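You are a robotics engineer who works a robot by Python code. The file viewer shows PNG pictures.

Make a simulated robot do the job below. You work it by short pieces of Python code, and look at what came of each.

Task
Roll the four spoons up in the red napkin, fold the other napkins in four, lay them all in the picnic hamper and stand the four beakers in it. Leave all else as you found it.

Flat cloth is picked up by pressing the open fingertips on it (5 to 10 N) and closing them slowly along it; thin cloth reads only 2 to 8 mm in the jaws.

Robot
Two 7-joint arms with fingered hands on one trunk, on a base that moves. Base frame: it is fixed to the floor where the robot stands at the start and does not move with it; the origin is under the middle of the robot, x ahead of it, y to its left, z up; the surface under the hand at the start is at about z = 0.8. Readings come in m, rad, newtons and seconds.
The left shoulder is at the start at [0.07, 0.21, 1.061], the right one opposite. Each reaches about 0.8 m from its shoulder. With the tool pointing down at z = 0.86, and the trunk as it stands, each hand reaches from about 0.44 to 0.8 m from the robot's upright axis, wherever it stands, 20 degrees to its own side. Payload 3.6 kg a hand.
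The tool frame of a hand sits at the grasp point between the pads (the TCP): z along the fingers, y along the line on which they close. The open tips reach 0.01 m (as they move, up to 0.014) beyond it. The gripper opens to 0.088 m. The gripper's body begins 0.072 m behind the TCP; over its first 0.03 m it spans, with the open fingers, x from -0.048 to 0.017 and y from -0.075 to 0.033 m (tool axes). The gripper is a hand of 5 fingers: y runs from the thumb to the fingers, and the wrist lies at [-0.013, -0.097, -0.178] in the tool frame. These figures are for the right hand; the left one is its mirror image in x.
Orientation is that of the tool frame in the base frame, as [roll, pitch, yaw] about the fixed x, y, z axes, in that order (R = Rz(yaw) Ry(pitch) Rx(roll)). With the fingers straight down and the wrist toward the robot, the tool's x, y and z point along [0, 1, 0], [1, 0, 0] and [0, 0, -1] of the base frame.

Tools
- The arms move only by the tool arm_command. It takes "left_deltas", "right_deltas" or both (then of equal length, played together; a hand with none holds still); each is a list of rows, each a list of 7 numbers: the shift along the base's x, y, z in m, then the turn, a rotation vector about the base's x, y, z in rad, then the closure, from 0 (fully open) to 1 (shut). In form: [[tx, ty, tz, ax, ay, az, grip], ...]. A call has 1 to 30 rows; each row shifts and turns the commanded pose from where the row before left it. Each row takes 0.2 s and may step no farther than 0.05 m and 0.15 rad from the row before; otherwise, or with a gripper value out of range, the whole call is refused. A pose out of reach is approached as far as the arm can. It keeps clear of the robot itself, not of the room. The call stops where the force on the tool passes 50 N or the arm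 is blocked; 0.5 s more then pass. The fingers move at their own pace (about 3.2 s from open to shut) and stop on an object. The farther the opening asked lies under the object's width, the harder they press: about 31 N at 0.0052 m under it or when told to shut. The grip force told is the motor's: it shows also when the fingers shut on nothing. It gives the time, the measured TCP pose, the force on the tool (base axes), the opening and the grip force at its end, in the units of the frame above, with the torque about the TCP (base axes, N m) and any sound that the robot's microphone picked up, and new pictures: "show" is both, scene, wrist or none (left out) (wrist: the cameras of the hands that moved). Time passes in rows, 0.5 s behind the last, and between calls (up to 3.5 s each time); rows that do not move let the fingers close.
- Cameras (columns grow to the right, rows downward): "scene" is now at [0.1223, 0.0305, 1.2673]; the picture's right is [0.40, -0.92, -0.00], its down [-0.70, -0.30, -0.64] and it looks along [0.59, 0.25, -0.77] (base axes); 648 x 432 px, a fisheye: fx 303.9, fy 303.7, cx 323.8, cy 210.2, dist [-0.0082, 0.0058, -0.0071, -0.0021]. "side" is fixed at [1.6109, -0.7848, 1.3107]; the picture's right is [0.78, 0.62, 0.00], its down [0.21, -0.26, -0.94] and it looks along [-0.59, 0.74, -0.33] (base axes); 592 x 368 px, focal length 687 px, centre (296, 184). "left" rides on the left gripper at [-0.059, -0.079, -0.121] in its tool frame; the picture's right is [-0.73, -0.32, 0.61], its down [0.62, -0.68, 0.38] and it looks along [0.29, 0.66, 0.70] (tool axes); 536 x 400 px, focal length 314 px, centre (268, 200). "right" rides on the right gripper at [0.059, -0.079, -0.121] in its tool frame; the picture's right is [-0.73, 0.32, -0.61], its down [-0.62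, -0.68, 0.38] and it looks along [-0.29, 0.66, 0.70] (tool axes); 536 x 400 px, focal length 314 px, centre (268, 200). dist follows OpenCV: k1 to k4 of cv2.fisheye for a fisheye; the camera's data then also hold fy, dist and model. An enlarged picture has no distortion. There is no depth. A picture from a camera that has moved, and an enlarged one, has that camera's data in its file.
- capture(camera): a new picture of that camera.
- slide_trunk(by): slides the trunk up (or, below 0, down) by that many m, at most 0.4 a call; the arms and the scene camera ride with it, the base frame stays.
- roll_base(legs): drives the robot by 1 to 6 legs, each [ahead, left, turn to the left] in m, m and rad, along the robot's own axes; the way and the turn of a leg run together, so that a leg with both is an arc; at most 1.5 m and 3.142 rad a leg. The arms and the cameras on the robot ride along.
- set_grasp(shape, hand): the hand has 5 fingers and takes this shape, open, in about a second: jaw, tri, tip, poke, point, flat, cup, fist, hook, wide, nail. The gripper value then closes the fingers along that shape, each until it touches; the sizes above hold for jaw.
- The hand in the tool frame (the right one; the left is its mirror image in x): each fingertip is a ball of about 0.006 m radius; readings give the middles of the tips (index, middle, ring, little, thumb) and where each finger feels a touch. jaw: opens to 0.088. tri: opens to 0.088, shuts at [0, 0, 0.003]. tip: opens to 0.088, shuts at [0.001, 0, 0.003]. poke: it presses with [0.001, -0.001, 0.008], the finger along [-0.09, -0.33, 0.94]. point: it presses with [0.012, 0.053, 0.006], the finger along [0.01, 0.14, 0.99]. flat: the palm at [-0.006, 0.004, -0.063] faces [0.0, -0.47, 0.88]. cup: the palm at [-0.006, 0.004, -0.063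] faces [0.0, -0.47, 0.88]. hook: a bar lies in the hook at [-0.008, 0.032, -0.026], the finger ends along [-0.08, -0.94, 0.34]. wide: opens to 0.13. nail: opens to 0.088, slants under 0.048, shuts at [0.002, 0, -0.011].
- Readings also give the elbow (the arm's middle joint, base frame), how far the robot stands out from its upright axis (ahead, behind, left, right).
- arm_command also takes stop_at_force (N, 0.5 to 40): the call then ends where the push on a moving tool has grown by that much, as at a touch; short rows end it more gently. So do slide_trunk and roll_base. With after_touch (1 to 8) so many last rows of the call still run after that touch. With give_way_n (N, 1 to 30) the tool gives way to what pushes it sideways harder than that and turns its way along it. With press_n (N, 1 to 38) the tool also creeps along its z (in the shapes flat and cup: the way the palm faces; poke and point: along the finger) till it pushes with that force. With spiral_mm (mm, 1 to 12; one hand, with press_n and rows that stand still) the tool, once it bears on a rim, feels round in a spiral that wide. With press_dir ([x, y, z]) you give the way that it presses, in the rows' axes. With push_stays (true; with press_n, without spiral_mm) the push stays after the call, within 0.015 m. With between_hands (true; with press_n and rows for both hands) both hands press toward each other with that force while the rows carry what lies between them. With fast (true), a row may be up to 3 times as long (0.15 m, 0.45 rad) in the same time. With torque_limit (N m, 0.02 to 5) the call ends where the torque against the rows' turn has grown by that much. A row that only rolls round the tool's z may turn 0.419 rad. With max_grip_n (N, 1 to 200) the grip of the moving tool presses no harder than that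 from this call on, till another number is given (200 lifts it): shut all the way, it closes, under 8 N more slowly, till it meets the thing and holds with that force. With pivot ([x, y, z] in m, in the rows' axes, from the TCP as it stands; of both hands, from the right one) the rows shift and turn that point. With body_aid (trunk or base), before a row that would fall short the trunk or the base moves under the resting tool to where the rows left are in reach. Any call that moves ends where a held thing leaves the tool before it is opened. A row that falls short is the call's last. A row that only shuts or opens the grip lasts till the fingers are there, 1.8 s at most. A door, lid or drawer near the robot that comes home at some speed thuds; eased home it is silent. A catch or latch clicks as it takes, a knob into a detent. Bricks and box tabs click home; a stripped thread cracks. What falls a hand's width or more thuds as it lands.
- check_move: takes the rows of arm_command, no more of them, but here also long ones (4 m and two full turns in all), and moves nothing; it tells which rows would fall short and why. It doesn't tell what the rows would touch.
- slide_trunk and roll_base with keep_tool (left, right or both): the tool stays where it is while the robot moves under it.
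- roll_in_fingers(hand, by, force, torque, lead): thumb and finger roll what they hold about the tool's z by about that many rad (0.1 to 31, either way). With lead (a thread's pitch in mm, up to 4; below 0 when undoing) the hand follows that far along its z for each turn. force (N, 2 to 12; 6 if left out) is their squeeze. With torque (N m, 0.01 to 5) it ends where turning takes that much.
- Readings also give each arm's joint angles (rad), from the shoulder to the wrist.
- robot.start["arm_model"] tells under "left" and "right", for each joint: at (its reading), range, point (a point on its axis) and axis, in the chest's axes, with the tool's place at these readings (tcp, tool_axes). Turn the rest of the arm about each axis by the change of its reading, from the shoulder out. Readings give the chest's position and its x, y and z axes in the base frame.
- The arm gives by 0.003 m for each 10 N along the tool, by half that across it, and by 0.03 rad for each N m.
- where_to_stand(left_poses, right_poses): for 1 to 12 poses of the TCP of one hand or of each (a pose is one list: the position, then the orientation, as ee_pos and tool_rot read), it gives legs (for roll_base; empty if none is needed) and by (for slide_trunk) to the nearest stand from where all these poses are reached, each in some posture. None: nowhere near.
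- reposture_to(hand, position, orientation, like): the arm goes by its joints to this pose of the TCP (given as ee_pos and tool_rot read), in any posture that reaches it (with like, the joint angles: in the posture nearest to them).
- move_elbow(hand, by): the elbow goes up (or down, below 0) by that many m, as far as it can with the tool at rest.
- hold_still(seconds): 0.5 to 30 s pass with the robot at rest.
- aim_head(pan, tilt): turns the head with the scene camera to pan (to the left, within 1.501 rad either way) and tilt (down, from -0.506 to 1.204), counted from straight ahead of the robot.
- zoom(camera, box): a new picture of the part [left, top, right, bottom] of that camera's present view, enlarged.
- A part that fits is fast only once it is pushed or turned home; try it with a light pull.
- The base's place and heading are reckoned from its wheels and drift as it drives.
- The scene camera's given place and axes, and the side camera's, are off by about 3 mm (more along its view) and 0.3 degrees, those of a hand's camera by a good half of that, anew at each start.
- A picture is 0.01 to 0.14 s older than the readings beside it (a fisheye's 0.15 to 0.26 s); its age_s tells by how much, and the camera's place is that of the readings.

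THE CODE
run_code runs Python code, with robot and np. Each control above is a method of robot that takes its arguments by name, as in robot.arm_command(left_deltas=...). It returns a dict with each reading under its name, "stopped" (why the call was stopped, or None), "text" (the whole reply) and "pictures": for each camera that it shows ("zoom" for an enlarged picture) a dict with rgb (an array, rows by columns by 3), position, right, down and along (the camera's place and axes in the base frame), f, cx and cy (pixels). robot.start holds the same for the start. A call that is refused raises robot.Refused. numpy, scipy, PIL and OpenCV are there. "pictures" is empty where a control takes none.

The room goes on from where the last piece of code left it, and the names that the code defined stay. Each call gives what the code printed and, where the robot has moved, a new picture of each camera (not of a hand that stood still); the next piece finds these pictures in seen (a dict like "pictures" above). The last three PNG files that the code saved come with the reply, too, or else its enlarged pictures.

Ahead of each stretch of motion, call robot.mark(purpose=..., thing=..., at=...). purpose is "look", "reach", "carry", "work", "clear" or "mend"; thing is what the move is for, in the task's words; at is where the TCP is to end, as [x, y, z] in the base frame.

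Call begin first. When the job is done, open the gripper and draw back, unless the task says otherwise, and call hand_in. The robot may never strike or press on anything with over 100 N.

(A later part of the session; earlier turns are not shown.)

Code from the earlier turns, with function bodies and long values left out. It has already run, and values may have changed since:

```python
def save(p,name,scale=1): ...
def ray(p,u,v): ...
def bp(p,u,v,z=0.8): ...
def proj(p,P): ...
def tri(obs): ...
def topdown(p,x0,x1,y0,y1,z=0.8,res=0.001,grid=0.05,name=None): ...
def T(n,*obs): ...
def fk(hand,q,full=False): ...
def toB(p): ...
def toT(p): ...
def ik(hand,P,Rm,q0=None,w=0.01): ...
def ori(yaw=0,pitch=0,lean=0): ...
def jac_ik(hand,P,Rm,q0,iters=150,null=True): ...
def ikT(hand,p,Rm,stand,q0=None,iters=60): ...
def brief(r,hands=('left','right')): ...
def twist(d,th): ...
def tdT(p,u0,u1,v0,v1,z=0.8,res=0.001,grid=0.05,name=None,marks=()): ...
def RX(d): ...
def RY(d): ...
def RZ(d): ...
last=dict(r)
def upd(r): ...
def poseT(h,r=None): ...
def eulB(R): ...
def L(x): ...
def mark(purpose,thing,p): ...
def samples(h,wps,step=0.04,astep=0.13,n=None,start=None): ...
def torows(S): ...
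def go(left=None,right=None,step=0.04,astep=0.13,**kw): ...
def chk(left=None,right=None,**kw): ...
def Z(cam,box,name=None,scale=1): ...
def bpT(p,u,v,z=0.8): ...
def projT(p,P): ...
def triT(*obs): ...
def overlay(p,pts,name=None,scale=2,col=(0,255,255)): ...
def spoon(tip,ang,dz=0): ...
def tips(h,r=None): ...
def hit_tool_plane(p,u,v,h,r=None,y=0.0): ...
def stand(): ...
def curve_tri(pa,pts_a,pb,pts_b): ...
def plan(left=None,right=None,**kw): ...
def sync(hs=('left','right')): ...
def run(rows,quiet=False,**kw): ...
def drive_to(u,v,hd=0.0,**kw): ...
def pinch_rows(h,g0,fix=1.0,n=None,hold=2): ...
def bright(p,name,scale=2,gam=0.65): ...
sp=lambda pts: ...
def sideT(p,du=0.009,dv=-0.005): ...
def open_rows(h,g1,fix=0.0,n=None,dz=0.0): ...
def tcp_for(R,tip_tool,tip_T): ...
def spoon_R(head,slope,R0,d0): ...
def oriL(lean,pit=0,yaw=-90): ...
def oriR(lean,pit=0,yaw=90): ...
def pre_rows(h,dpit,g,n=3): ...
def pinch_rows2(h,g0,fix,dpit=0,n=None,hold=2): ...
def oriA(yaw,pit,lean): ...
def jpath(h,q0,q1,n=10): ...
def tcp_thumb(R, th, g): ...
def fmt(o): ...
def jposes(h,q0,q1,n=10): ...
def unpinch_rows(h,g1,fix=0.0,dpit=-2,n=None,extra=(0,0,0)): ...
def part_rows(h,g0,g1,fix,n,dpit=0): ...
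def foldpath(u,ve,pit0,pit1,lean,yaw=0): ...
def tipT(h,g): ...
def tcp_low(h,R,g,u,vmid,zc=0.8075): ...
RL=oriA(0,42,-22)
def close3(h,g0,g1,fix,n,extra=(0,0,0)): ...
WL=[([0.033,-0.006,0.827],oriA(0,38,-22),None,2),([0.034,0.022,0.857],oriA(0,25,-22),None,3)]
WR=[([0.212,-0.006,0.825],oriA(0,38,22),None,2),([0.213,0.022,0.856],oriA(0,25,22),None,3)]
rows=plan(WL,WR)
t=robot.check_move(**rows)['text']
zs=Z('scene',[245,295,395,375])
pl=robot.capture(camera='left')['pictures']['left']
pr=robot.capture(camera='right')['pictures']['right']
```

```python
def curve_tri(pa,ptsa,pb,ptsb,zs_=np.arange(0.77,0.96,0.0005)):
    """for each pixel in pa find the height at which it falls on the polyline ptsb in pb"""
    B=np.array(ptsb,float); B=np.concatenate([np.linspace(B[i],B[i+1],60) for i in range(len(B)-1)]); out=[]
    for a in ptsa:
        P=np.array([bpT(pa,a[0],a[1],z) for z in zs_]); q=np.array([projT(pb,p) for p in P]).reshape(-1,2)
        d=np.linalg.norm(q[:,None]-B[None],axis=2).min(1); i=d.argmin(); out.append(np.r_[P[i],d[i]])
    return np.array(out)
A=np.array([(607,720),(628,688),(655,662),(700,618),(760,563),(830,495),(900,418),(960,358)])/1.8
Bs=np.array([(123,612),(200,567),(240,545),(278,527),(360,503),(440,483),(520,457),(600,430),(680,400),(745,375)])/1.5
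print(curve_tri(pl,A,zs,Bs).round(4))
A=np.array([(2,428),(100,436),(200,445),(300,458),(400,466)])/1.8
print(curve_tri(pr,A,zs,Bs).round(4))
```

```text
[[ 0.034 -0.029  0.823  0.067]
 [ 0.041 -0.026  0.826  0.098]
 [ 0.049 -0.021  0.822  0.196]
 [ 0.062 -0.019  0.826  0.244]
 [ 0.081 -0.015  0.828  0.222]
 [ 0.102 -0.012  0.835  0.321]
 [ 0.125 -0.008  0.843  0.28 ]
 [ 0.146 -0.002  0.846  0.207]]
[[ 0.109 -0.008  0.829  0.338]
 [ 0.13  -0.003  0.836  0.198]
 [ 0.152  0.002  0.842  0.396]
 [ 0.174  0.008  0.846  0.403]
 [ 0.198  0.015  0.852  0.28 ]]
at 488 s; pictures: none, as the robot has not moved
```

```python
def tcp_th(h,R,g,pth): return np.array(pth,float)-R@tipT(h,g)[4]
mark('mend','blue napkin',[0.03,-0.003,0.82])
g=0.55
WL=[(tcp_th('left',RL,0.7,[0.03,-0.045,0.83]),RL,0.7,4),(tcp_th('left',RL,g,[0.03,-0.042,0.795]),None,g,3),(tcp_th('left',RL,g,[0.03,-0.020,0.793]),None,g,2),(tcp_th('left',RL,g,[0.03,-0.016,0.802]),None,g,2),(tcp_th('left',RL,g,[0.03,-0.008,0.810]),None,g,2)]
rows=plan(WL,None); t=robot.check_move(**rows)['text']; print(t[:100])
r=run(rows); print(tips('left').round(4))
bright(Z('left',[170,150,420,380]),'a.png',1.3); bright(Z('scene',[245,295,395,375]),'b.png',1.3,0.8)
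```

```text
every row is in reach
left fingertips at the last pose, as now bent (base frame): [[0.179, -0.136, 0
t 491.5 stopped None base [0.3036, -0.5006, 1.667] chest z 1.2121
  left T [0.03 0.01 0.83] F [2.5, -1.8, 1.4] w 0.0429 g 0.1 q [0.398, 0.908, -1.634, 2.091, -1.204, -1.131, 2.211] elb [-0.31 -0.21  1.02]
  > left_touch: [-, -, -, -, [0.0055, -0.0324, 0.0085]]
  > left joints allow a turn about the tool's z of: [4.363, -1.745]
[[ 0.035  0.029  0.846]
 [ 0.022  0.033  0.841]
 [ 0.008  0.035  0.84 ]
 [-0.007  0.033  0.845]
 [ 0.031 -0.011  0.807]]
at 491 s; pictures: scene, left, side, a.png, b.png
```

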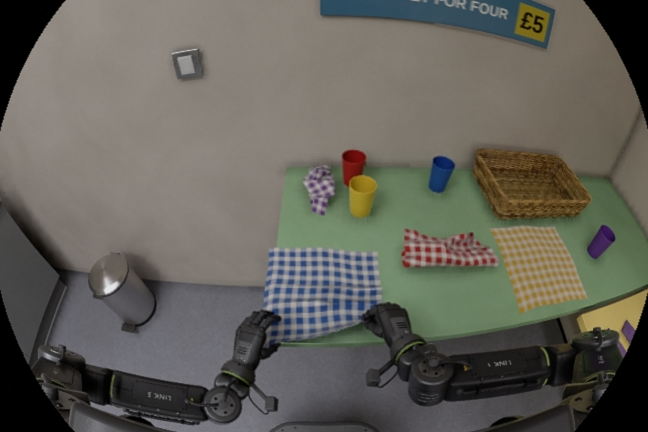

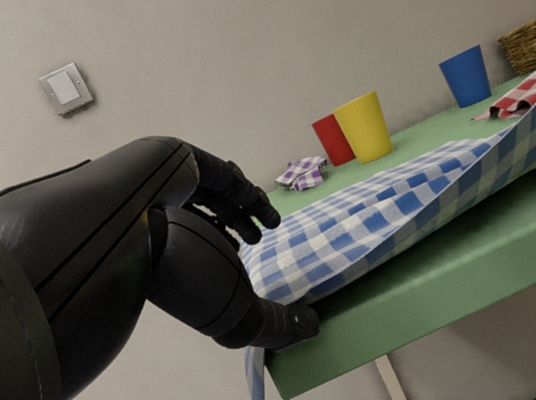

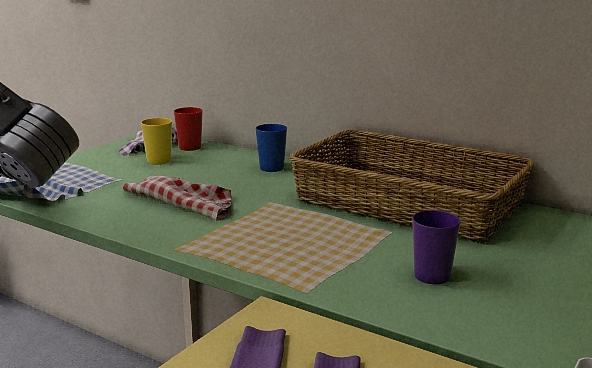

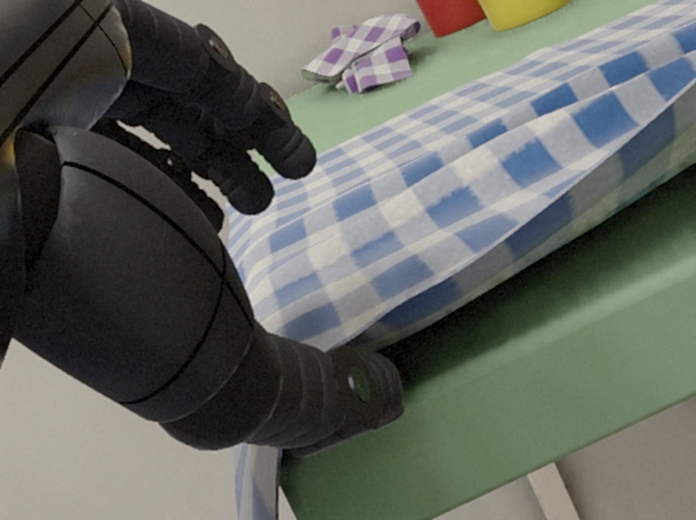

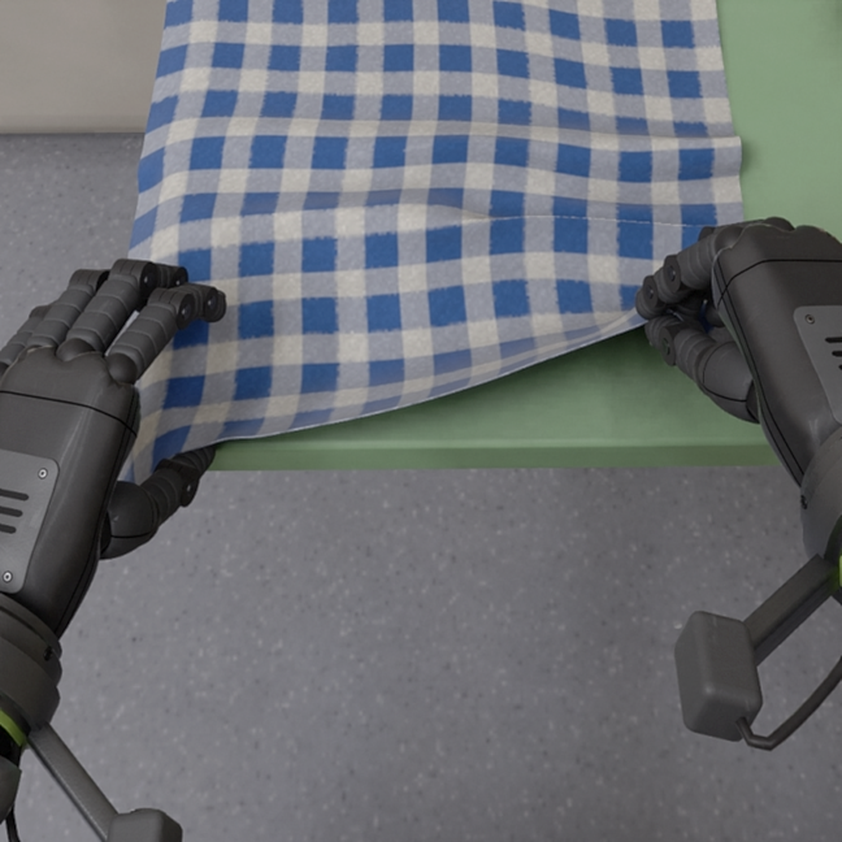

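```python
WL=[(tcp_th('left',RL,g,[0.045,-0.011,0.8135]),None,g,2),(tcp_th('left',RL,g,[0.085,-0.004,0.8135]),None,g,3),(tcp_th('left',RL,g,[0.088,0.018,0.8135]),None,g,3),(tcp_th('left',RL,g,[0.032,0.010,0.8145]),None,g,6)]
rows=plan(WL,None); t=robot.check_move(**rows)['text']; print(t[:100])
r=run(rows); print(tips('left').round(4))
bright(Z('left',[170,150,420,380]),'a.png',1.3); bright(Z('scene',[245,295,395,375]),'b.png',1.3,0.8)
```

```text
every row is in reach
left fingertips at the last pose, as now bent (base frame): [[0.178, -0.099, 0
t 495.6 stopped None base [0.3036, -0.5005, 1.667] chest z 1.2128
  left T [0.03  0.028 0.834] F [3.4, 1.9, 2.1] w 0.0394 g 0.0 q [0.435, 0.901, -1.614, 2.077, -1.162, -1.103, 2.208] elb [-0.31 -0.2   1.02]
  > left joints allow a turn about the tool's z of: [4.363, -1.745]
[[ 0.036  0.048  0.851]
 [ 0.023  0.052  0.846]
 [ 0.009  0.054  0.845]
 [-0.007  0.051  0.849]
 [ 0.032  0.012  0.815]]
at 496 s; pictures: scene, left, side, a.png, b.png
```

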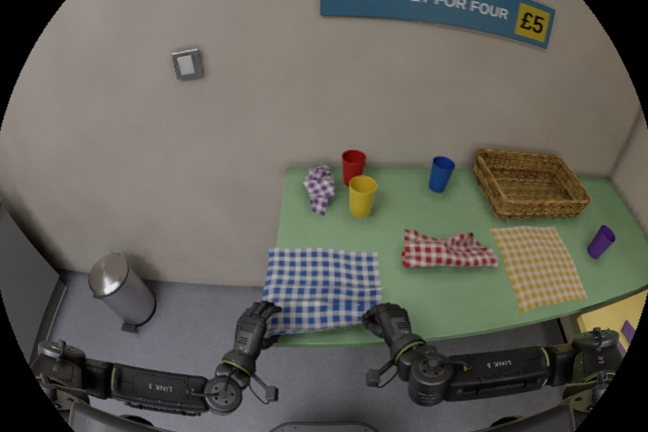

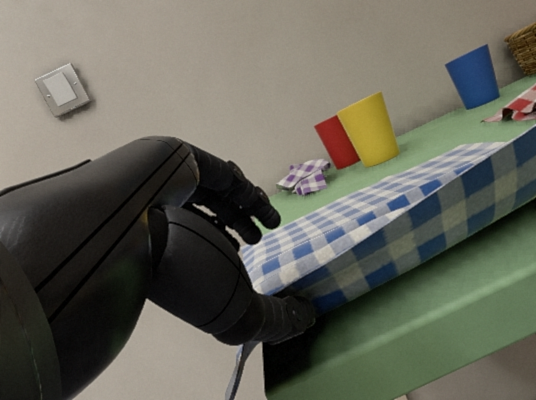

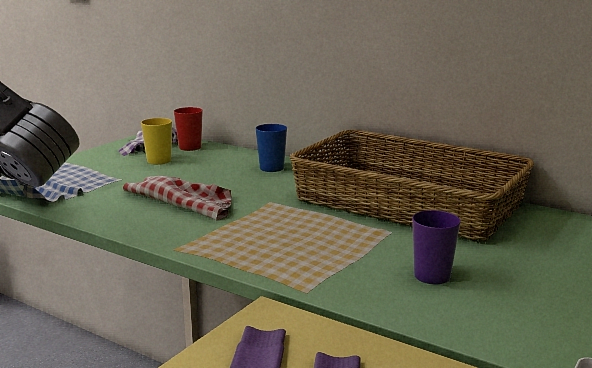

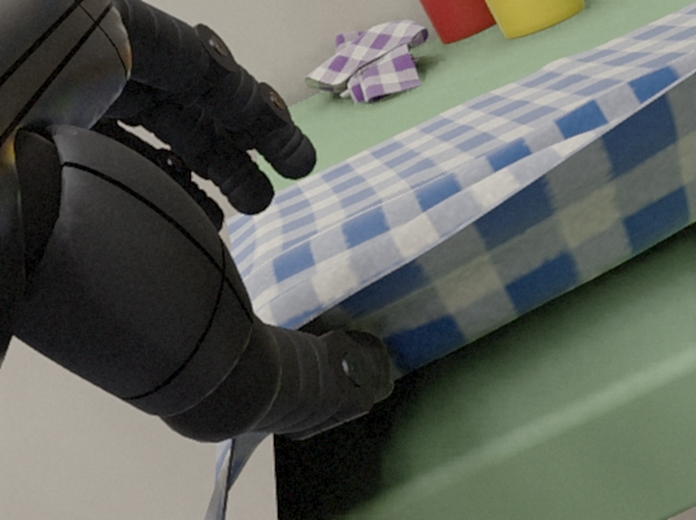

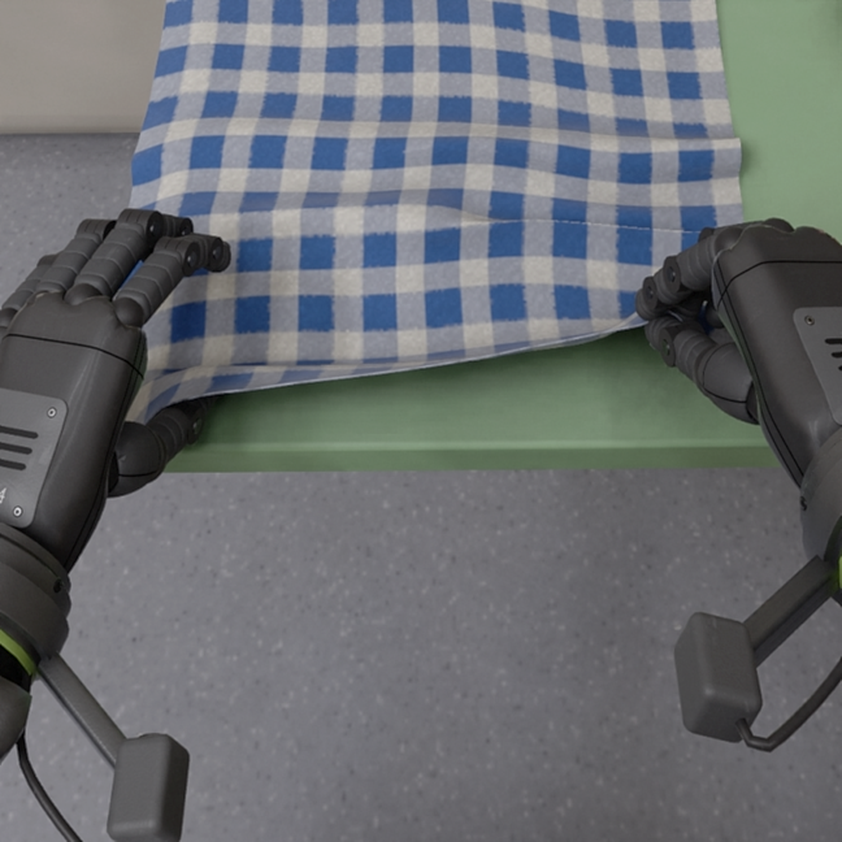

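```python
r=run({'left_deltas':close3('left',g,1,-1,8,(0,0.003,0.001))+[[0,0,0,0,0,0,1]]*2},max_grip_n=9); print(tips('left').round(4))
bright(Z('left',[170,150,420,380]),'a.png',1.3)
mark('work','blue napkin',[0.042,0.237,0.82])
WL=[([0.034,0.035,0.86],oriA(0,24,-22),None,3),([0.036,0.075,0.895],oriA(0,5,-22),None,3)]
WR=[([0.213,0.035,0.865],oriA(0,22,22),None,3),([0.215,0.07,0.893],oriA(0,5,22),None,3)]
rows=plan(WL,WR); t=robot.check_move(**rows)['text']; print(t[:100])
r=run(rows,max_grip_n=9)
bright(Z('scene',[230,230,410,400]),'c.png',1.3)
```

```text
t 498.6 stopped None base [0.3036, -0.5005, 1.667] chest z 1.2128
  left T [0.03  0.017 0.822] F [2.9, 2.1, 2.3] w 0.0 g 8.7 q [0.403, 0.888, -1.627, 2.047, -1.21, -1.117, 2.234] elb [-0.3  -0.2   1.01]
  > left joints allow a turn about the tool's z of: [4.363, -1.745]
[[ 0.037  0.02   0.822]
 [ 0.022  0.024  0.817]
 [ 0.009  0.022  0.815]
 [-0.007  0.02   0.819]
 [ 0.031  0.015  0.814]]
every row is in reach
left fingertips at the last pose, as now bent (base frame): [[0.18, -0.071, 0.
t 500.7 stopped None base [0.3036, -0.5005, 1.667] chest z 1.212
  left T [0.035 0.075 0.896] F [0.9, -0.1, 1.1] w 0.0 g 9.0 q [0.908, 0.956, -1.478, 2.283, 0.253, -1.038, 1.695] elb [-0.32 -0.13  1.09]
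  right T [0.215 0.07  0.892] F [0.1, -0.3, -2.3] w 0.0 g 4.2 q [0.859, 0.948, -1.449, 2.292, 0.229, -1.063, 1.688] elb [ 0.57 -0.13  1.08]
  > left joints allow a turn about the tool's z of: [5.934, -1.222]
  > right joints allow a turn about the tool's z of: [0.349, -5.934]
at 501 s; pictures: scene, right, left, side, a.png, c.png
```

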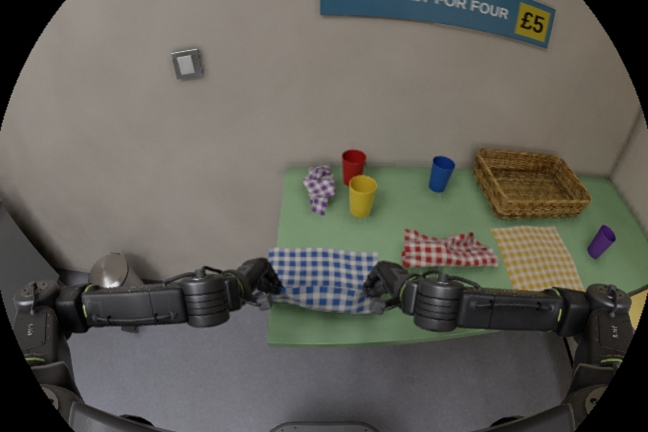

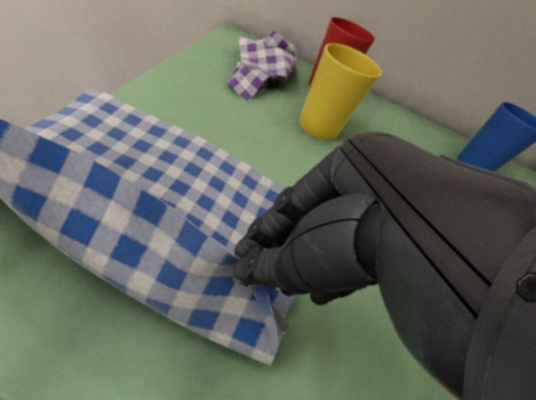

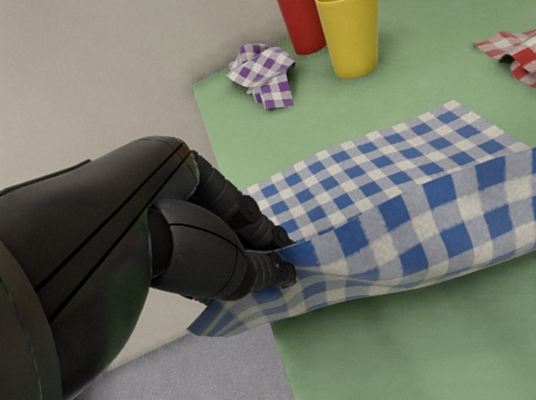

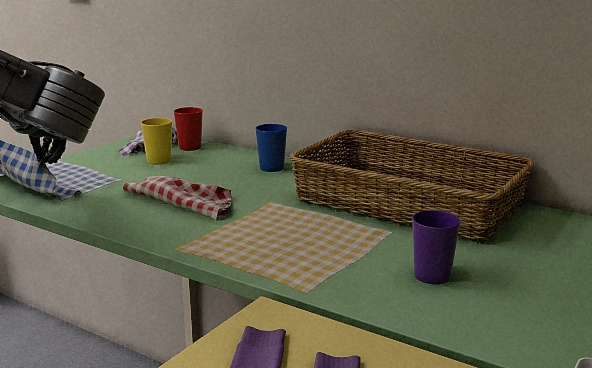

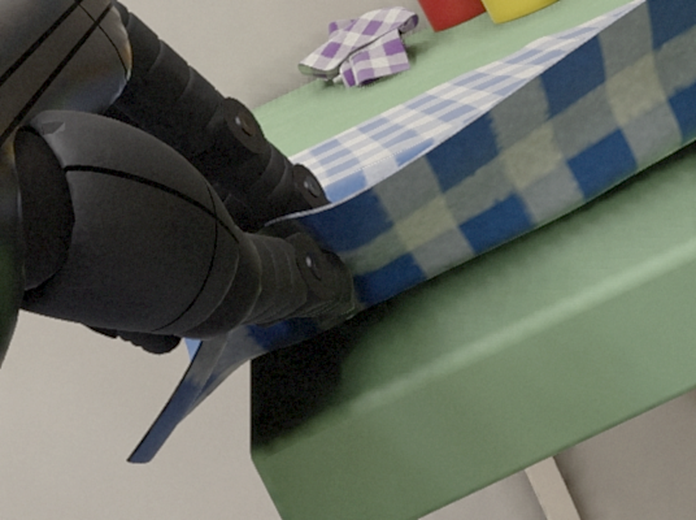

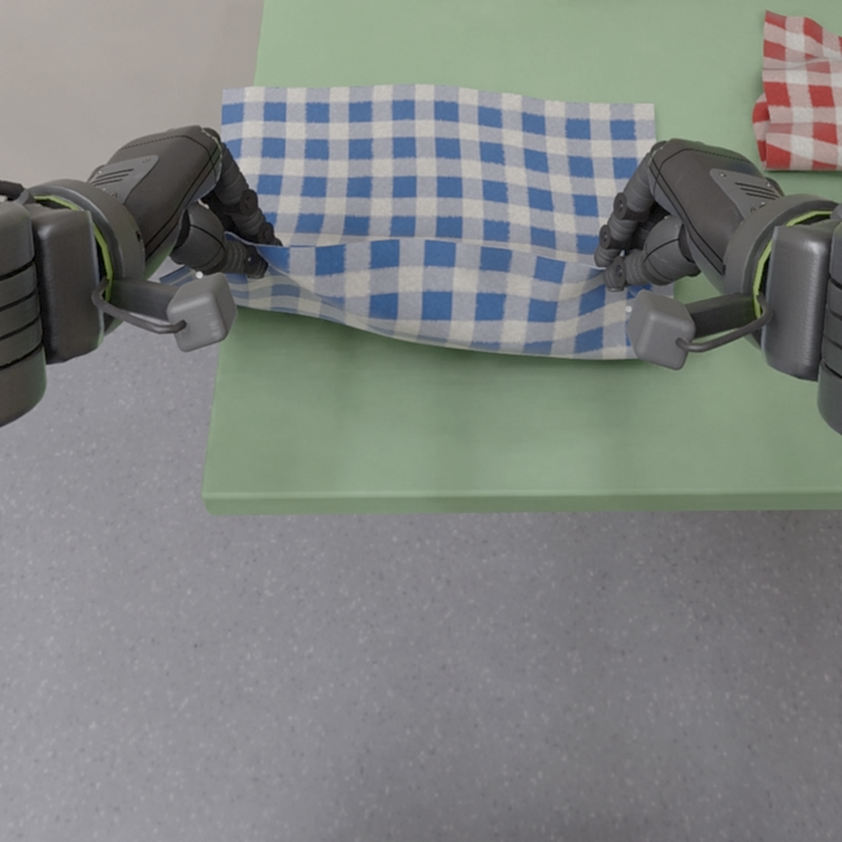

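```python
WL=[([0.036,0.125,0.908],oriA(0,-15,-22),None,3),([0.036,0.18,0.872],oriA(0,-30,-20),None,3),([0.036,0.222,0.829],oriA(0,-34,-15),None,4)]
WR=[([0.217,0.12,0.905],oriA(0,-15,22),None,3),([0.218,0.172,0.87],oriA(0,-30,20),None,3),([0.218,0.212,0.831],oriA(0,-34,15),None,4)]
rows=plan(WL,WR); t=robot.check_move(**rows)['text']; print(t[:700])
if t.startswith('every'):
    r=run(rows,max_grip_n=9)
    bright(Z('scene',[240,220,400,340]),'c.png',1.4); bright(Z('side',[10,135,130,215]),'b.png',1.6)
    for h in ('left','right'): print(tips(h).round(4))
```

```text
every row is in reach
left fingertips at the last pose, as now bent (base frame): [[0.169, 0.074, 0.829], [0.152, 0.069, 0.824], [0.139, 0.067, 0.826], [0.123, 0.07, 0.83], [0.161, 0.068, 0.83]]
right fingertips at the last pose, as now bent (base frame): [[0.338, 0.081, 0.825], [0.353, 0.077, 0.824], [0.366, 0.079, 0.824], [0.381, 0.084, 0.83], [0.344, 0.074, 0.829]]
t 503.5 stopped None base [0.3036, -0.5005, 1.667] chest z 1.2125
  left T [0.035 0.222 0.83 ] F [0.5, -0.4, -0.3] w 0.0 g 8.6 q [1.176, 0.361, -1.463, 0.974, 1.421, -1.155, 0.737] elb [-0.17 -0.01  1.1 ]
  right T [0.218 0.212 0.83 ] F [1.4, 1.4, -1.7] w 0.0 g 4.1 q [1.154, 0.396, -1.436, 1.049, 1.379, -1.176, 0.782] elb [ 0.43 -0.02  1.1 ]
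  > left joints allow a turn about the tool's z of: [0.873, -0.698]
  > right joints allow a turn about the tool's z of: [0.873, -1.047]
[[ 0.043  0.222  0.829]
 [ 0.027  0.219  0.823]
 [ 0.012  0.217  0.826]
 [-0.003  0.223  0.83 ]
 [ 0.034  0.216  0.83 ]]
[[0.211 0.215 0.826]
 [0.227 0.208 0.825]
 [0.239 0.208 0.825]
 [0.256 0.211 0.831]
 [0.217 0.207 0.829]]
at 503 s; pictures: scene, right, left, side, c.png, b.png
```

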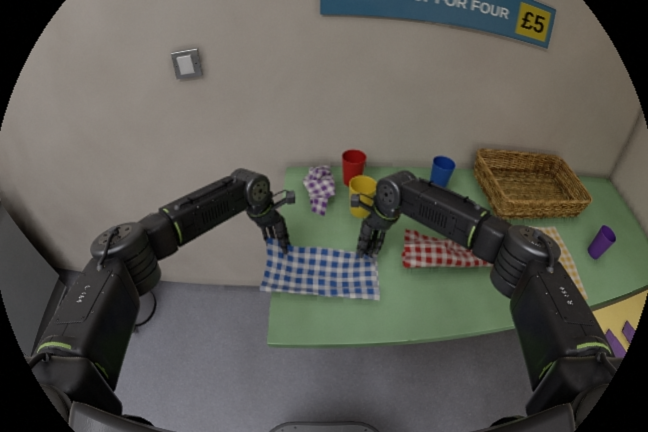

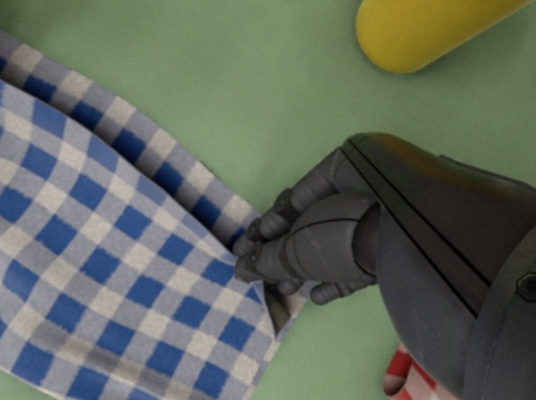

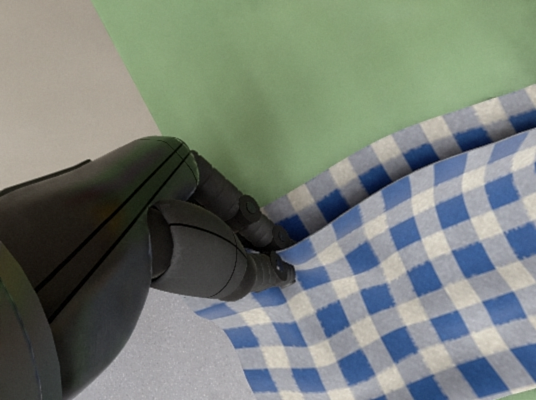

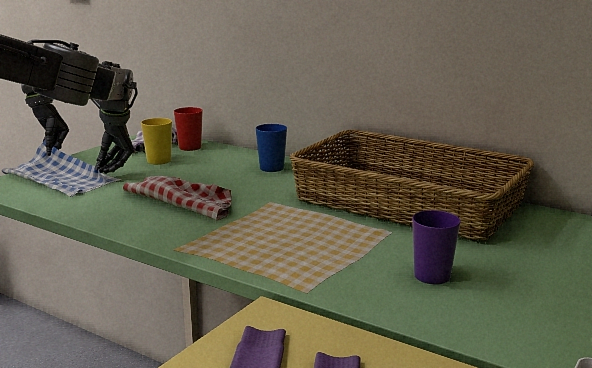

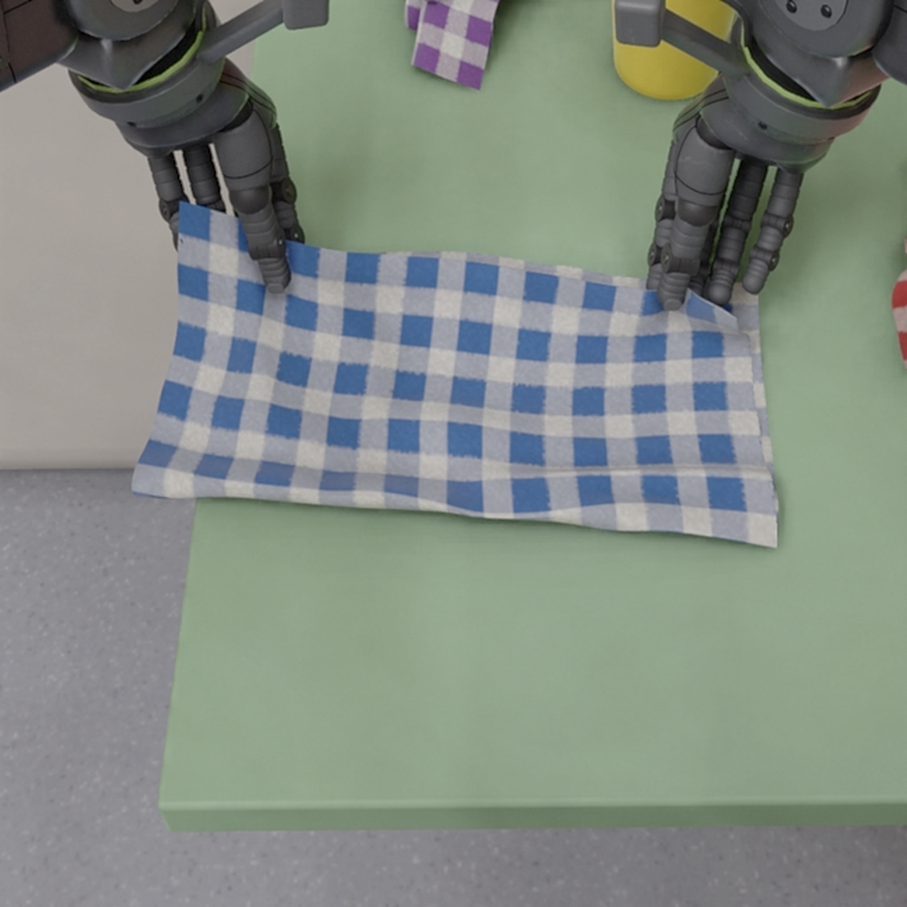

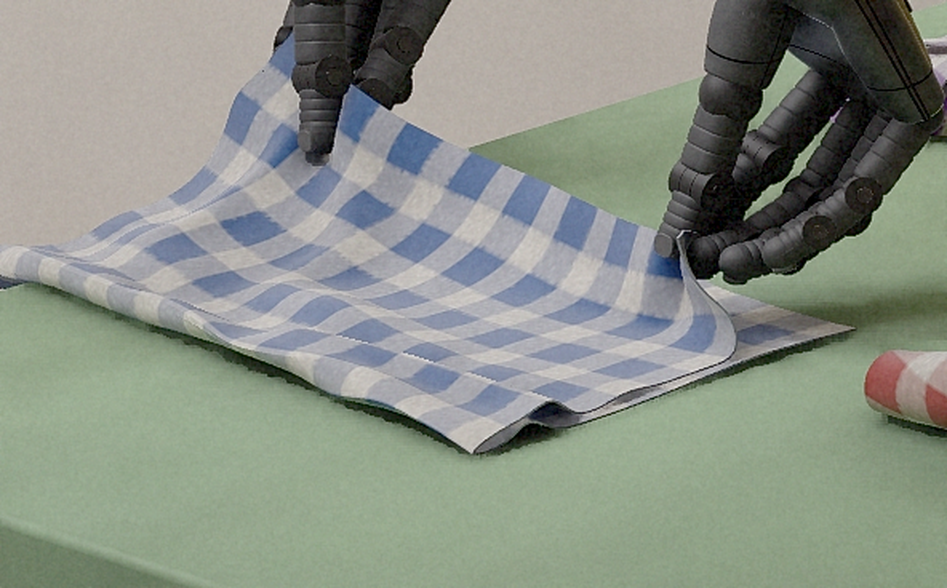

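```python
r=go([([0.036,0.228,0.823],None,None,2)],[([0.219,0.221,0.822],None,None,2)],max_grip_n=9,quiet=True)
mark('clear','blue napkin',[0.036,0.265,0.87])
WL=[([0.036,0.226,0.828],None,0.75,4),([0.036,0.256,0.832],None,0.72,4),([0.03,0.262,0.875],None,0.65,3)]
WR=[([0.219,0.219,0.827],None,0.75,4),([0.219,0.245,0.831],None,0.72,4),([0.225,0.245,0.875],None,0.65,3)]
rows=plan(WL,WR); t=robot.check_move(**rows)['text']; print(t[:300])
if t.startswith('every'):
    r=run(rows)
    z=Z('scene',[240,220,400,340]); tdT(z,-0.05,0.30,0.05,0.29,z=0.805,res=0.0004,grid=0.02,name='c.png'); bright(Z('side',[0,135,130,215]),'b.png',1.6)
```

```text
every row is in reach
left fingertips at the last pose, as now bent (base frame): [[0.159, 0.113, 0.875], [0.143, 0.108, 0.87], [0.129, 0.106, 0.872], [0.113, 0.11, 0.876], [0.151, 0.107, 0.876]]
right fingertips at the last pose, as now bent (base frame): [[0.341, 0.115, 0.869], [0.356, 0.11, 0.869
t 507.6 stopped None base [0.3036, -0.5005, 1.667] chest z 1.2128
  left T [0.029 0.263 0.875] F [0.0, -0.6, -0.6] w 0.0308 g 0.1 q [1.264, 0.251, -1.393, 0.721, 1.463, -1.253, 0.583] elb [-0.13  0.    1.13]
  right T [0.225 0.245 0.873] F [1.1, 1.7, -2.2] w 0.0302 g 0.1 q [1.248, 0.34, -1.421, 0.902, 1.449, -1.248, 0.686] elb [ 0.41 -0.    1.12]
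  > left joints allow a turn about the tool's z of: [0.524, -0.524]
  > right joints allow a turn about the tool's z of: [0.698, -0.873]
at 508 s; pictures: scene, right, left, side, c.png, b.png
```

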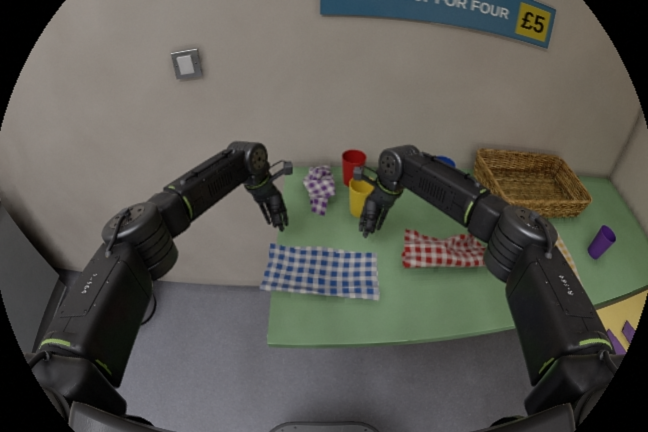

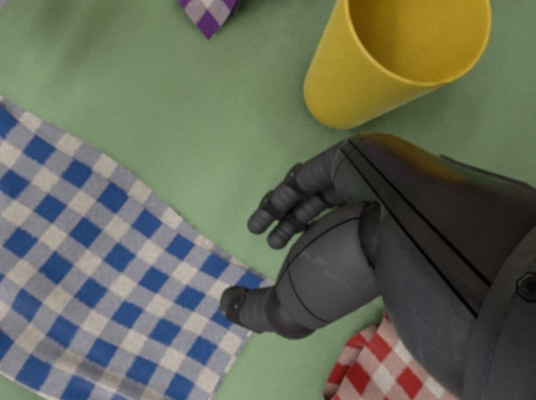

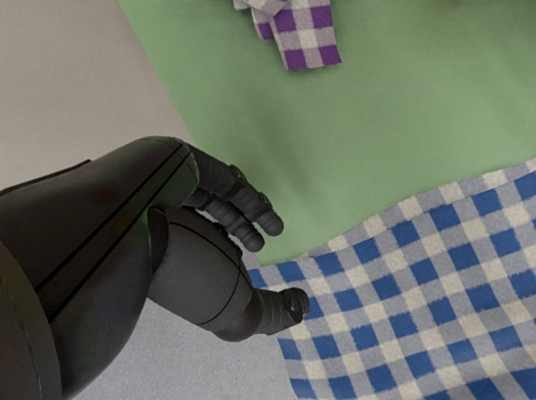

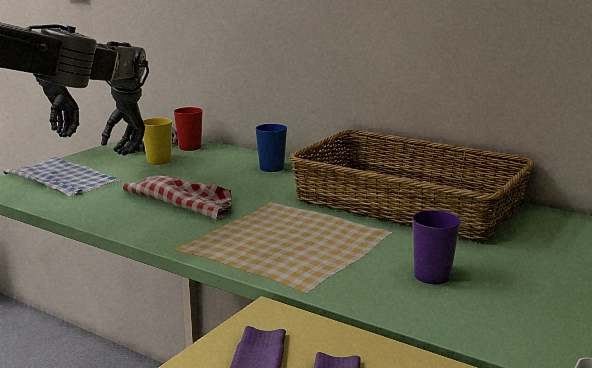

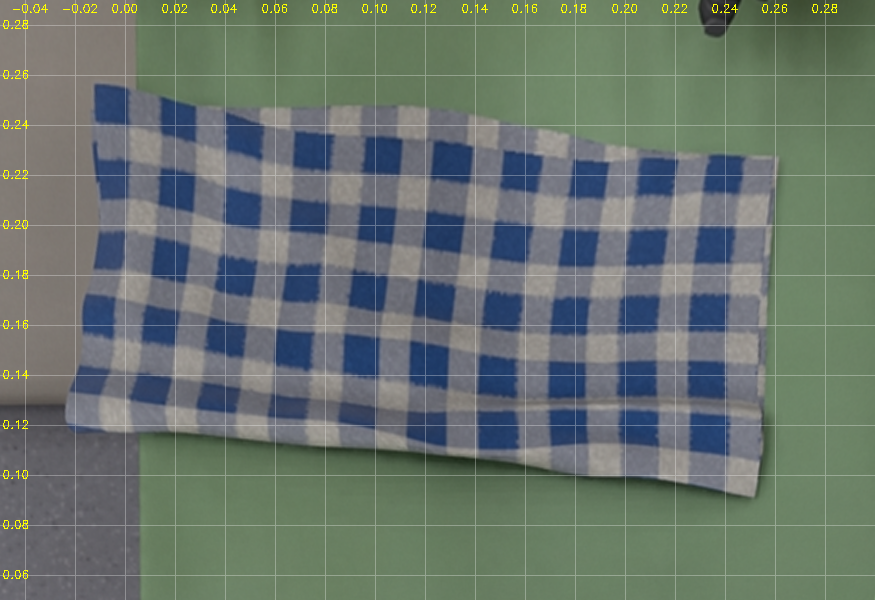

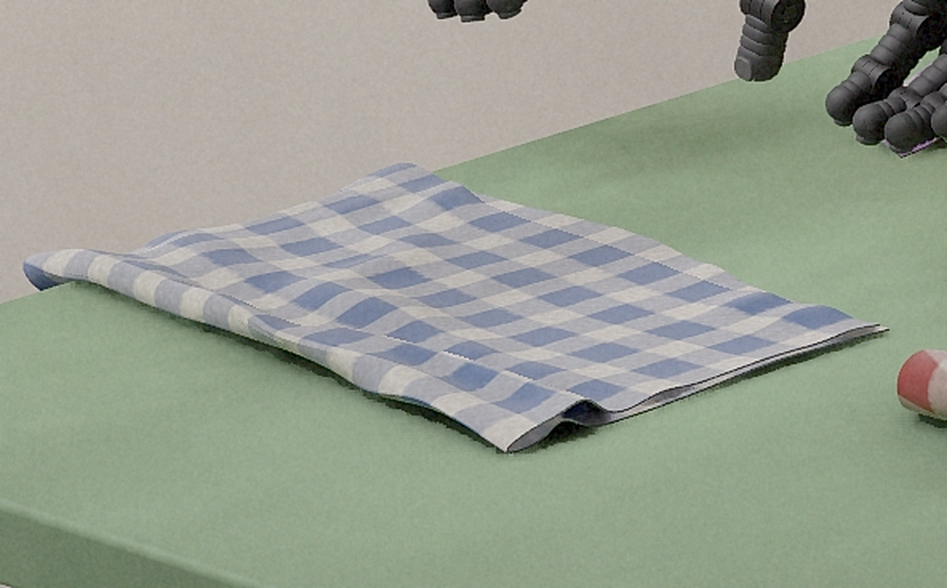

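```python
def fold2(ln,yaw):
    out=[]
    for s in np.linspace(0,1,9):
        u=-0.003+0.25*s; v=0.17-0.025*s; z=0.805+0.105*np.sin(np.pi*s)+0.02*s
        out.append(([u,v,z],oriA(yaw,np.interp(s,[0,0.25,0.7,1],[42,10,-25,-35]),ln)))
    return out
for st in (stand(),(0.16,-0.30,0,1.21),(0.20,-0.27,0,1.21)):
  for ln in (0,15,30):
    q=np.array(last['left_joint angles']); q=np.array([0.3,0.9,-0.9,1.6,2.2,-0.9,-1.7]); ms=[]; es=[]; qs=[]
    for p,R in fold2(ln,-90):
        o=ikT('left',p,R,st,q); q=o[0]; ms.append(o[3]); es.append(o[1]+0.1*o[2]); qs.append(q)
    print(np.round(st,2),ln,np.round(ms,2),'e%.3f'%max(es),np.round(qs[0],1),np.round(qs[-1],1))
```

```text
[ 0.13 -0.35  0.24  1.21] 0 [0.01 0.39 0.56 0.58 0.54 0.47 0.38 0.23 0.  ] e0.003 [ 0.8  0.4 -1.1  0.6  2.5 -1.4 -2. ] [ 1.2 -0.4 -1.6  0.5  1.3 -1.3 -0.7]
[ 0.13 -0.35  0.24  1.21] 15 [0.29 0.63 0.73 0.68 0.61 0.54 0.46 0.31 0.14] e0.000 [ 0.5  0.5 -0.7  1.   2.3 -1.1 -2.1] [ 1.3 -0.3 -1.9  0.9  1.3 -1.1 -0.4]
[ 0.13 -0.35  0.24  1.21] 30 [0.47 0.83 0.71 0.64 0.56 0.52 0.47 0.37 0.22] e0.000 [ 0.3  0.5 -0.5  1.2  2.2 -0.9 -2.2] [ 1.3 -0.2 -1.9  1.2  1.  -1.1 -0.3]
[ 0.16 -0.3   0.    1.21] 0 [0.12 0.46 0.6  0.6  0.57 0.51 0.45 0.4  0.25] e0.000 [ 0.6  0.7 -1.   1.   2.5 -1.3 -2. ] [ 1.4 -0.2 -2.   1.1  1.6 -1.1 -0.3]
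[ 0.16 -0.3   0.    1.21] 15 [0.32 0.66 0.63 0.56 0.56 0.53 0.47 0.42 0.29] e0.000 [ 0.3  0.7 -0.6  1.2  2.4 -1.1 -2.1] [ 1.4 -0.1 -2.   1.4  1.3 -1.1 -0.1]
[ 0.16 -0.3   0.    1.21] 30 [0.47 0.73 0.49 0.41 0.41 0.47 0.43 0.38 0.32] e0.000 [ 0.1  0.6 -0.4  1.4  2.3 -0.9 -2.2] [ 1.4 -0.1 -2.1  1.5  0.9 -1.1  0. ]
[ 0.2  -0.27  0.    1.21] 0 [0.09 0.43 0.57 0.58 0.56 0.51 0.47 0.43 0.37] e0.000 [ 0.5  0.8 -0.9  1.1  2.5 -1.3 -2. ] [ 1.5 -0.  -2.1  1.4  1.5 -1.  -0.1]
[ 0.2  -0.27  0.    1.21] 15 [0.27 0.62 0.53 0.43 0.41 0.46 0.47 0.43 0.37] e0.000 [ 0.2  0.8 -0.6  1.3  2.4 -1.1 -2.1] [ 1.5  0.  -2.1  1.6  1.2 -1.   0. ]
[ 0.2  -0.27  0.    1.21] 30 [0.39 0.67 0.4  0.29 0.26 0.32 0.4  0.36 0.31] e0.000 [-0.   0.7 -0.3  1.4  2.3 -1.  -2.2] [ 1.5  0.  -2.1  1.7  0.9 -1.1  0.2]
at 508 s; pictures: none, as the robot has not moved
```

```python
R2=oriA(-90,42,15); g=0.55
mark('reach','blue napkin',[0.0,0.172,0.81])
WL=[([0.0,0.22,0.885],oriA(-45,0,0),0.6,8),(tcp_th('left',R2,g,[-0.042,0.172,0.82]),R2,g,8),(tcp_th('left',R2,g,[-0.040,0.172,0.788]),None,g,3)]
WR=[([0.30,0.19,0.91],oriA(0,-15,15),0.4,8),([0.40,0.14,0.92],oriA(10,0,10),0.2,11)]
rows=plan(WL,WR); t=robot.check_move(**rows)['text']; print(t[:500])
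if t.startswith('every'):
    r=run(rows); print(tips('left').round(4))
    zs=Z('scene',[235,235,325,315]); bright(zs,'b.png',1.3,0.8); zl=Z('left',[170,130,460,380]); bright(zl,'a.png',1.6)
```

```text
every row is in reach
left fingertips at the last pose, as now bent (base frame): [[0.126, 0.016, 0.819], [0.122, 0.03, 0.822], [0.117, 0.041, 0.826], [0.109, 0.051, 0.837], [0.092, 0.017, 0.792]]
right fingertips at the last pose, as now bent (base frame): [[0.521, 0.044, 0.916], [0.534, 0.047, 0.914], [0.548, 0.051, 0.914], [0.562, 0.058, 0.922], [0.537, 0.004, 0.916]]
t 512.0 stopped None base [0.3036, -0.5005, 1.667] chest z 1.2125
  left T [-0.023  0.173  0.808] F [3.1, 4.7, 4.9] w 0.0394 g 0.0 q [0.576, 0.588, -0.808, 0.949, 2.436, -1.152, -2.112] elb [-0.24 -0.13  1.  ]
  right T [0.4   0.14  0.918] F [-0.2, 0.7, -1.5] w 0.0707 g 0.1 q [1.115, 1.279, -1.436, 1.976, 1.04, -0.733, 0.761] elb [ 0.62 -0.18  1.16]
  > left joints allow a turn about the tool's z of: [0.524, -1.745]
  > right joints allow a turn about the tool's z of: [0.873, -1.745]
[[-0.001  0.168  0.823]
 [-0.002  0.183  0.826]
 [-0.007  0.195  0.83 ]
 [-0.016  0.205  0.841]
 [-0.041  0.173  0.79 ]]
at 512 s; pictures: scene, right, left, side, b.png, a.png
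```

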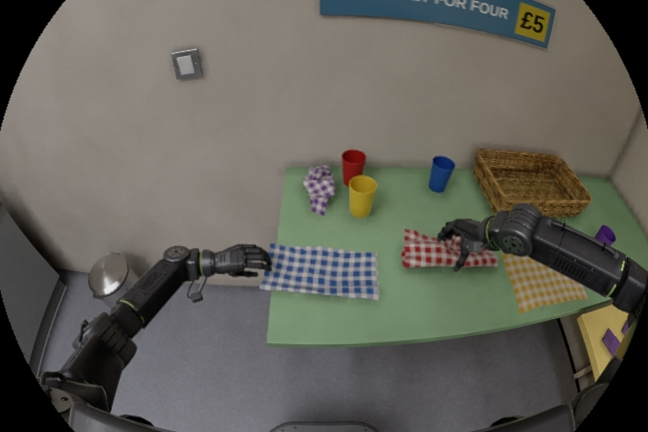

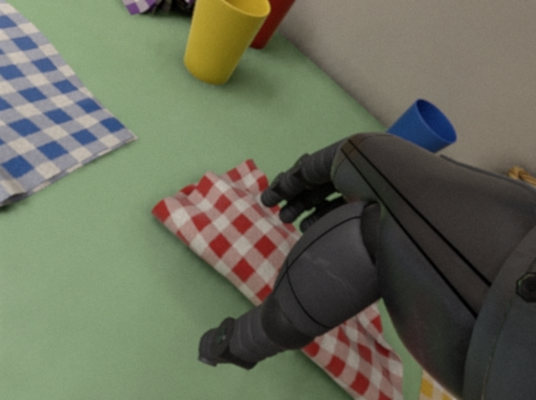

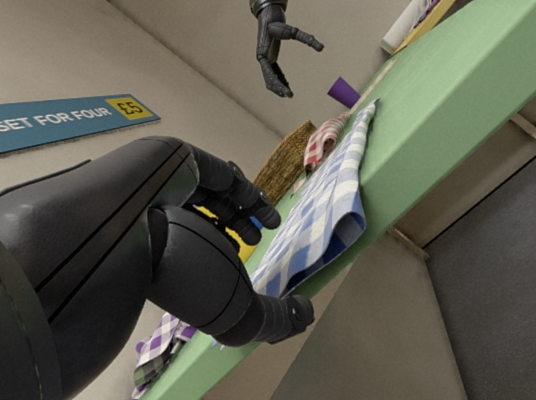

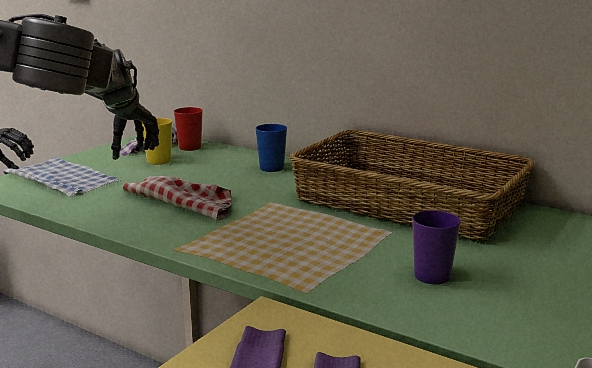

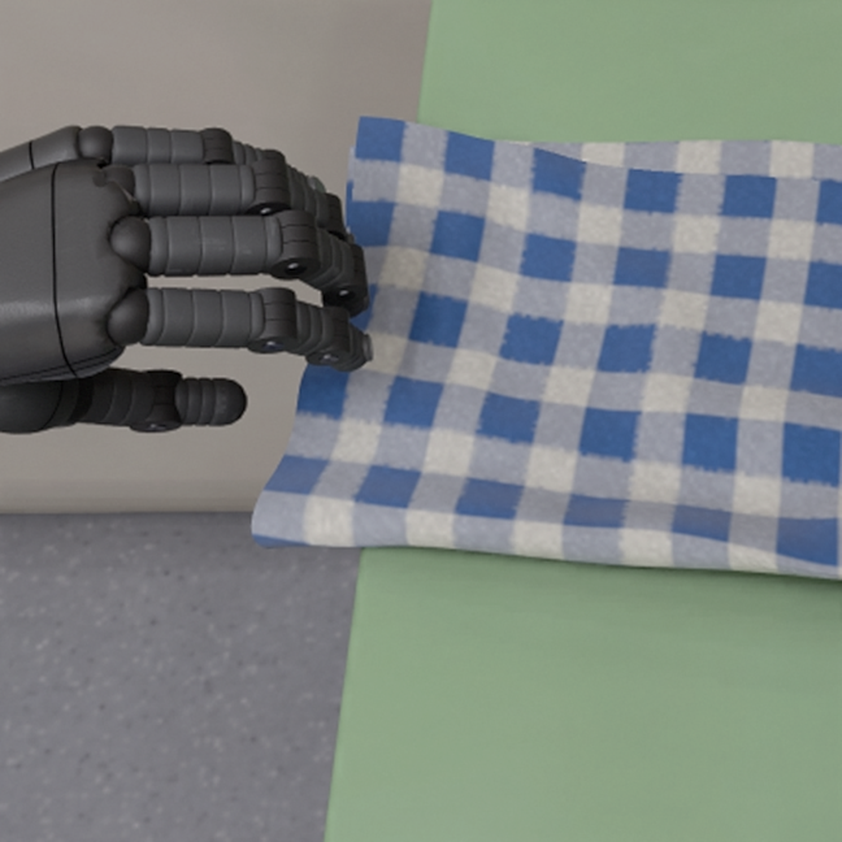

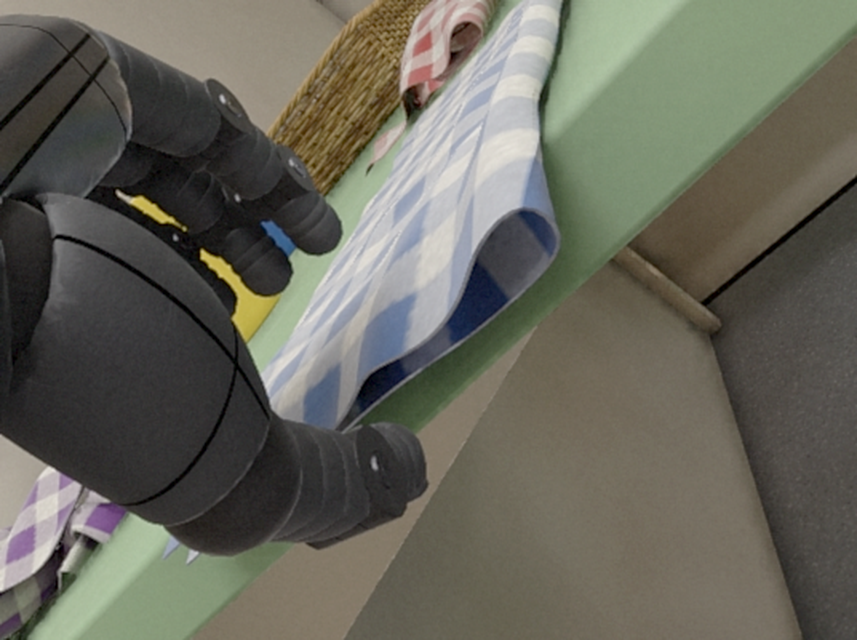

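```python
A=np.array([(545,268),(520,295),(470,335),(420,372),(380,402),(350,428),(190,560)])/1.6
Bs=np.array([(255,545),(252,520),(262,495),(285,455),(297,410),(305,370),(330,300),(348,230),(352,150),(358,118)])/1.3
print(curve_tri(zl,A,zs,Bs,np.arange(0.76,0.82,0.0002)).round(4))
for a in A: print([bpT(zl,a[0],a[1],z).round(3) for z in (0.785,0.79,0.795)])
print('table left edge',bpT(zs,355/1.3,600/1.3,0.8),bpT(zs,425/1.3,60/1.3,0.8), bpT(zl,700/1.6,178/1.6,0.77),bpT(zl,560/1.6,305/1.6,0.77),bpT(zl,250/1.6,580/1.6,0.77)); print(toT(zl['position']))
```

```text
[[-0.027  0.134  0.791  0.167]
 [-0.026  0.141  0.79   0.083]
 [-0.022  0.155  0.79   0.716]
 [-0.021  0.169  0.791  0.342]
 [-0.019  0.181  0.792  0.894]
 [-0.017  0.192  0.792  0.484]
 [-0.015  0.257  0.795  1.019]]
[array([-0.009,  0.141,  0.785]), array([-0.024,  0.135,  0.79 ]), array([-0.04 ,  0.129,  0.795])]
[array([-0.01 ,  0.148,  0.785]), array([-0.026,  0.141,  0.79 ]), array([-0.041,  0.134,  0.795])]
[array([-0.007,  0.163,  0.785]), array([-0.023,  0.155,  0.79 ]), array([-0.038,  0.146,  0.795])]
[array([-0.002,  0.181,  0.785]), array([-0.018,  0.17 ,  0.79 ]), array([-0.034,  0.16 ,  0.795])]
[array([0.003, 0.197, 0.785]), array([-0.014,  0.185,  0.79 ]), array([-0.03 ,  0.173,  0.795])]
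[array([0.005, 0.21 , 0.785]), array([-0.012,  0.197,  0.79 ]), array([-0.029,  0.183,  0.795])]
[array([0.024, 0.307, 0.785]), array([0.005, 0.283, 0.79 ]), array([-0.014,  0.258,  0.795])]
table left edge [0.004 0.105 0.8  ] [0.003 0.282 0.8  ] [0.012 0.115 0.77 ] [0.012 0.154 0.77 ] [0.016 0.288 0.77 ]
[-0.149  0.085  0.83 ]
at 512 s; pictures: none, as the robot has not moved
```

```python
g=0.33
WL=[(tcp_th('left',R2,g,[-0.034,0.174,0.774]),None,g,4),(tcp_th('left',R2,g,[-0.003,0.174,0.774]),None,g,3),(tcp_th('left',R2,g,[-0.004,0.174,0.790]),None,g,3),(tcp_th('left',R2,0.5,[-0.004,0.174,0.803]),None,0.5,3)]
rows=plan(WL,None); t=robot.check_move(**rows)['text']; print(t[:100])
r=run(rows); print(tips('left').round(4))
bright(Z('left',[170,130,460,380]),'a.png',1.4)
bright(Z('scene',[235,235,325,315]),'b.png',1.1,0.8)
```

```text
every row is in reach
left fingertips at the last pose, as now bent (base frame): [[0.167, 0.022, 0.
t 515.3 stopped None base [0.3036, -0.5005, 1.667] chest z 1.2131
  left T [0.015 0.174 0.824] F [3.4, 4.8, 4.5] w 0.044 g 0.1 q [0.574, 0.583, -0.834, 1.079, 2.41, -1.033, -2.033] elb [-0.23 -0.13  1.  ]
  > left joints allow a turn about the tool's z of: [1.396, -1.571]
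[[ 0.038  0.17   0.839]
 [ 0.035  0.184  0.842]
 [ 0.031  0.197  0.848]
 [ 0.024  0.207  0.858]
 [-0.006  0.174  0.803]]
at 515 s; pictures: scene, left, side, a.png, b.png
```

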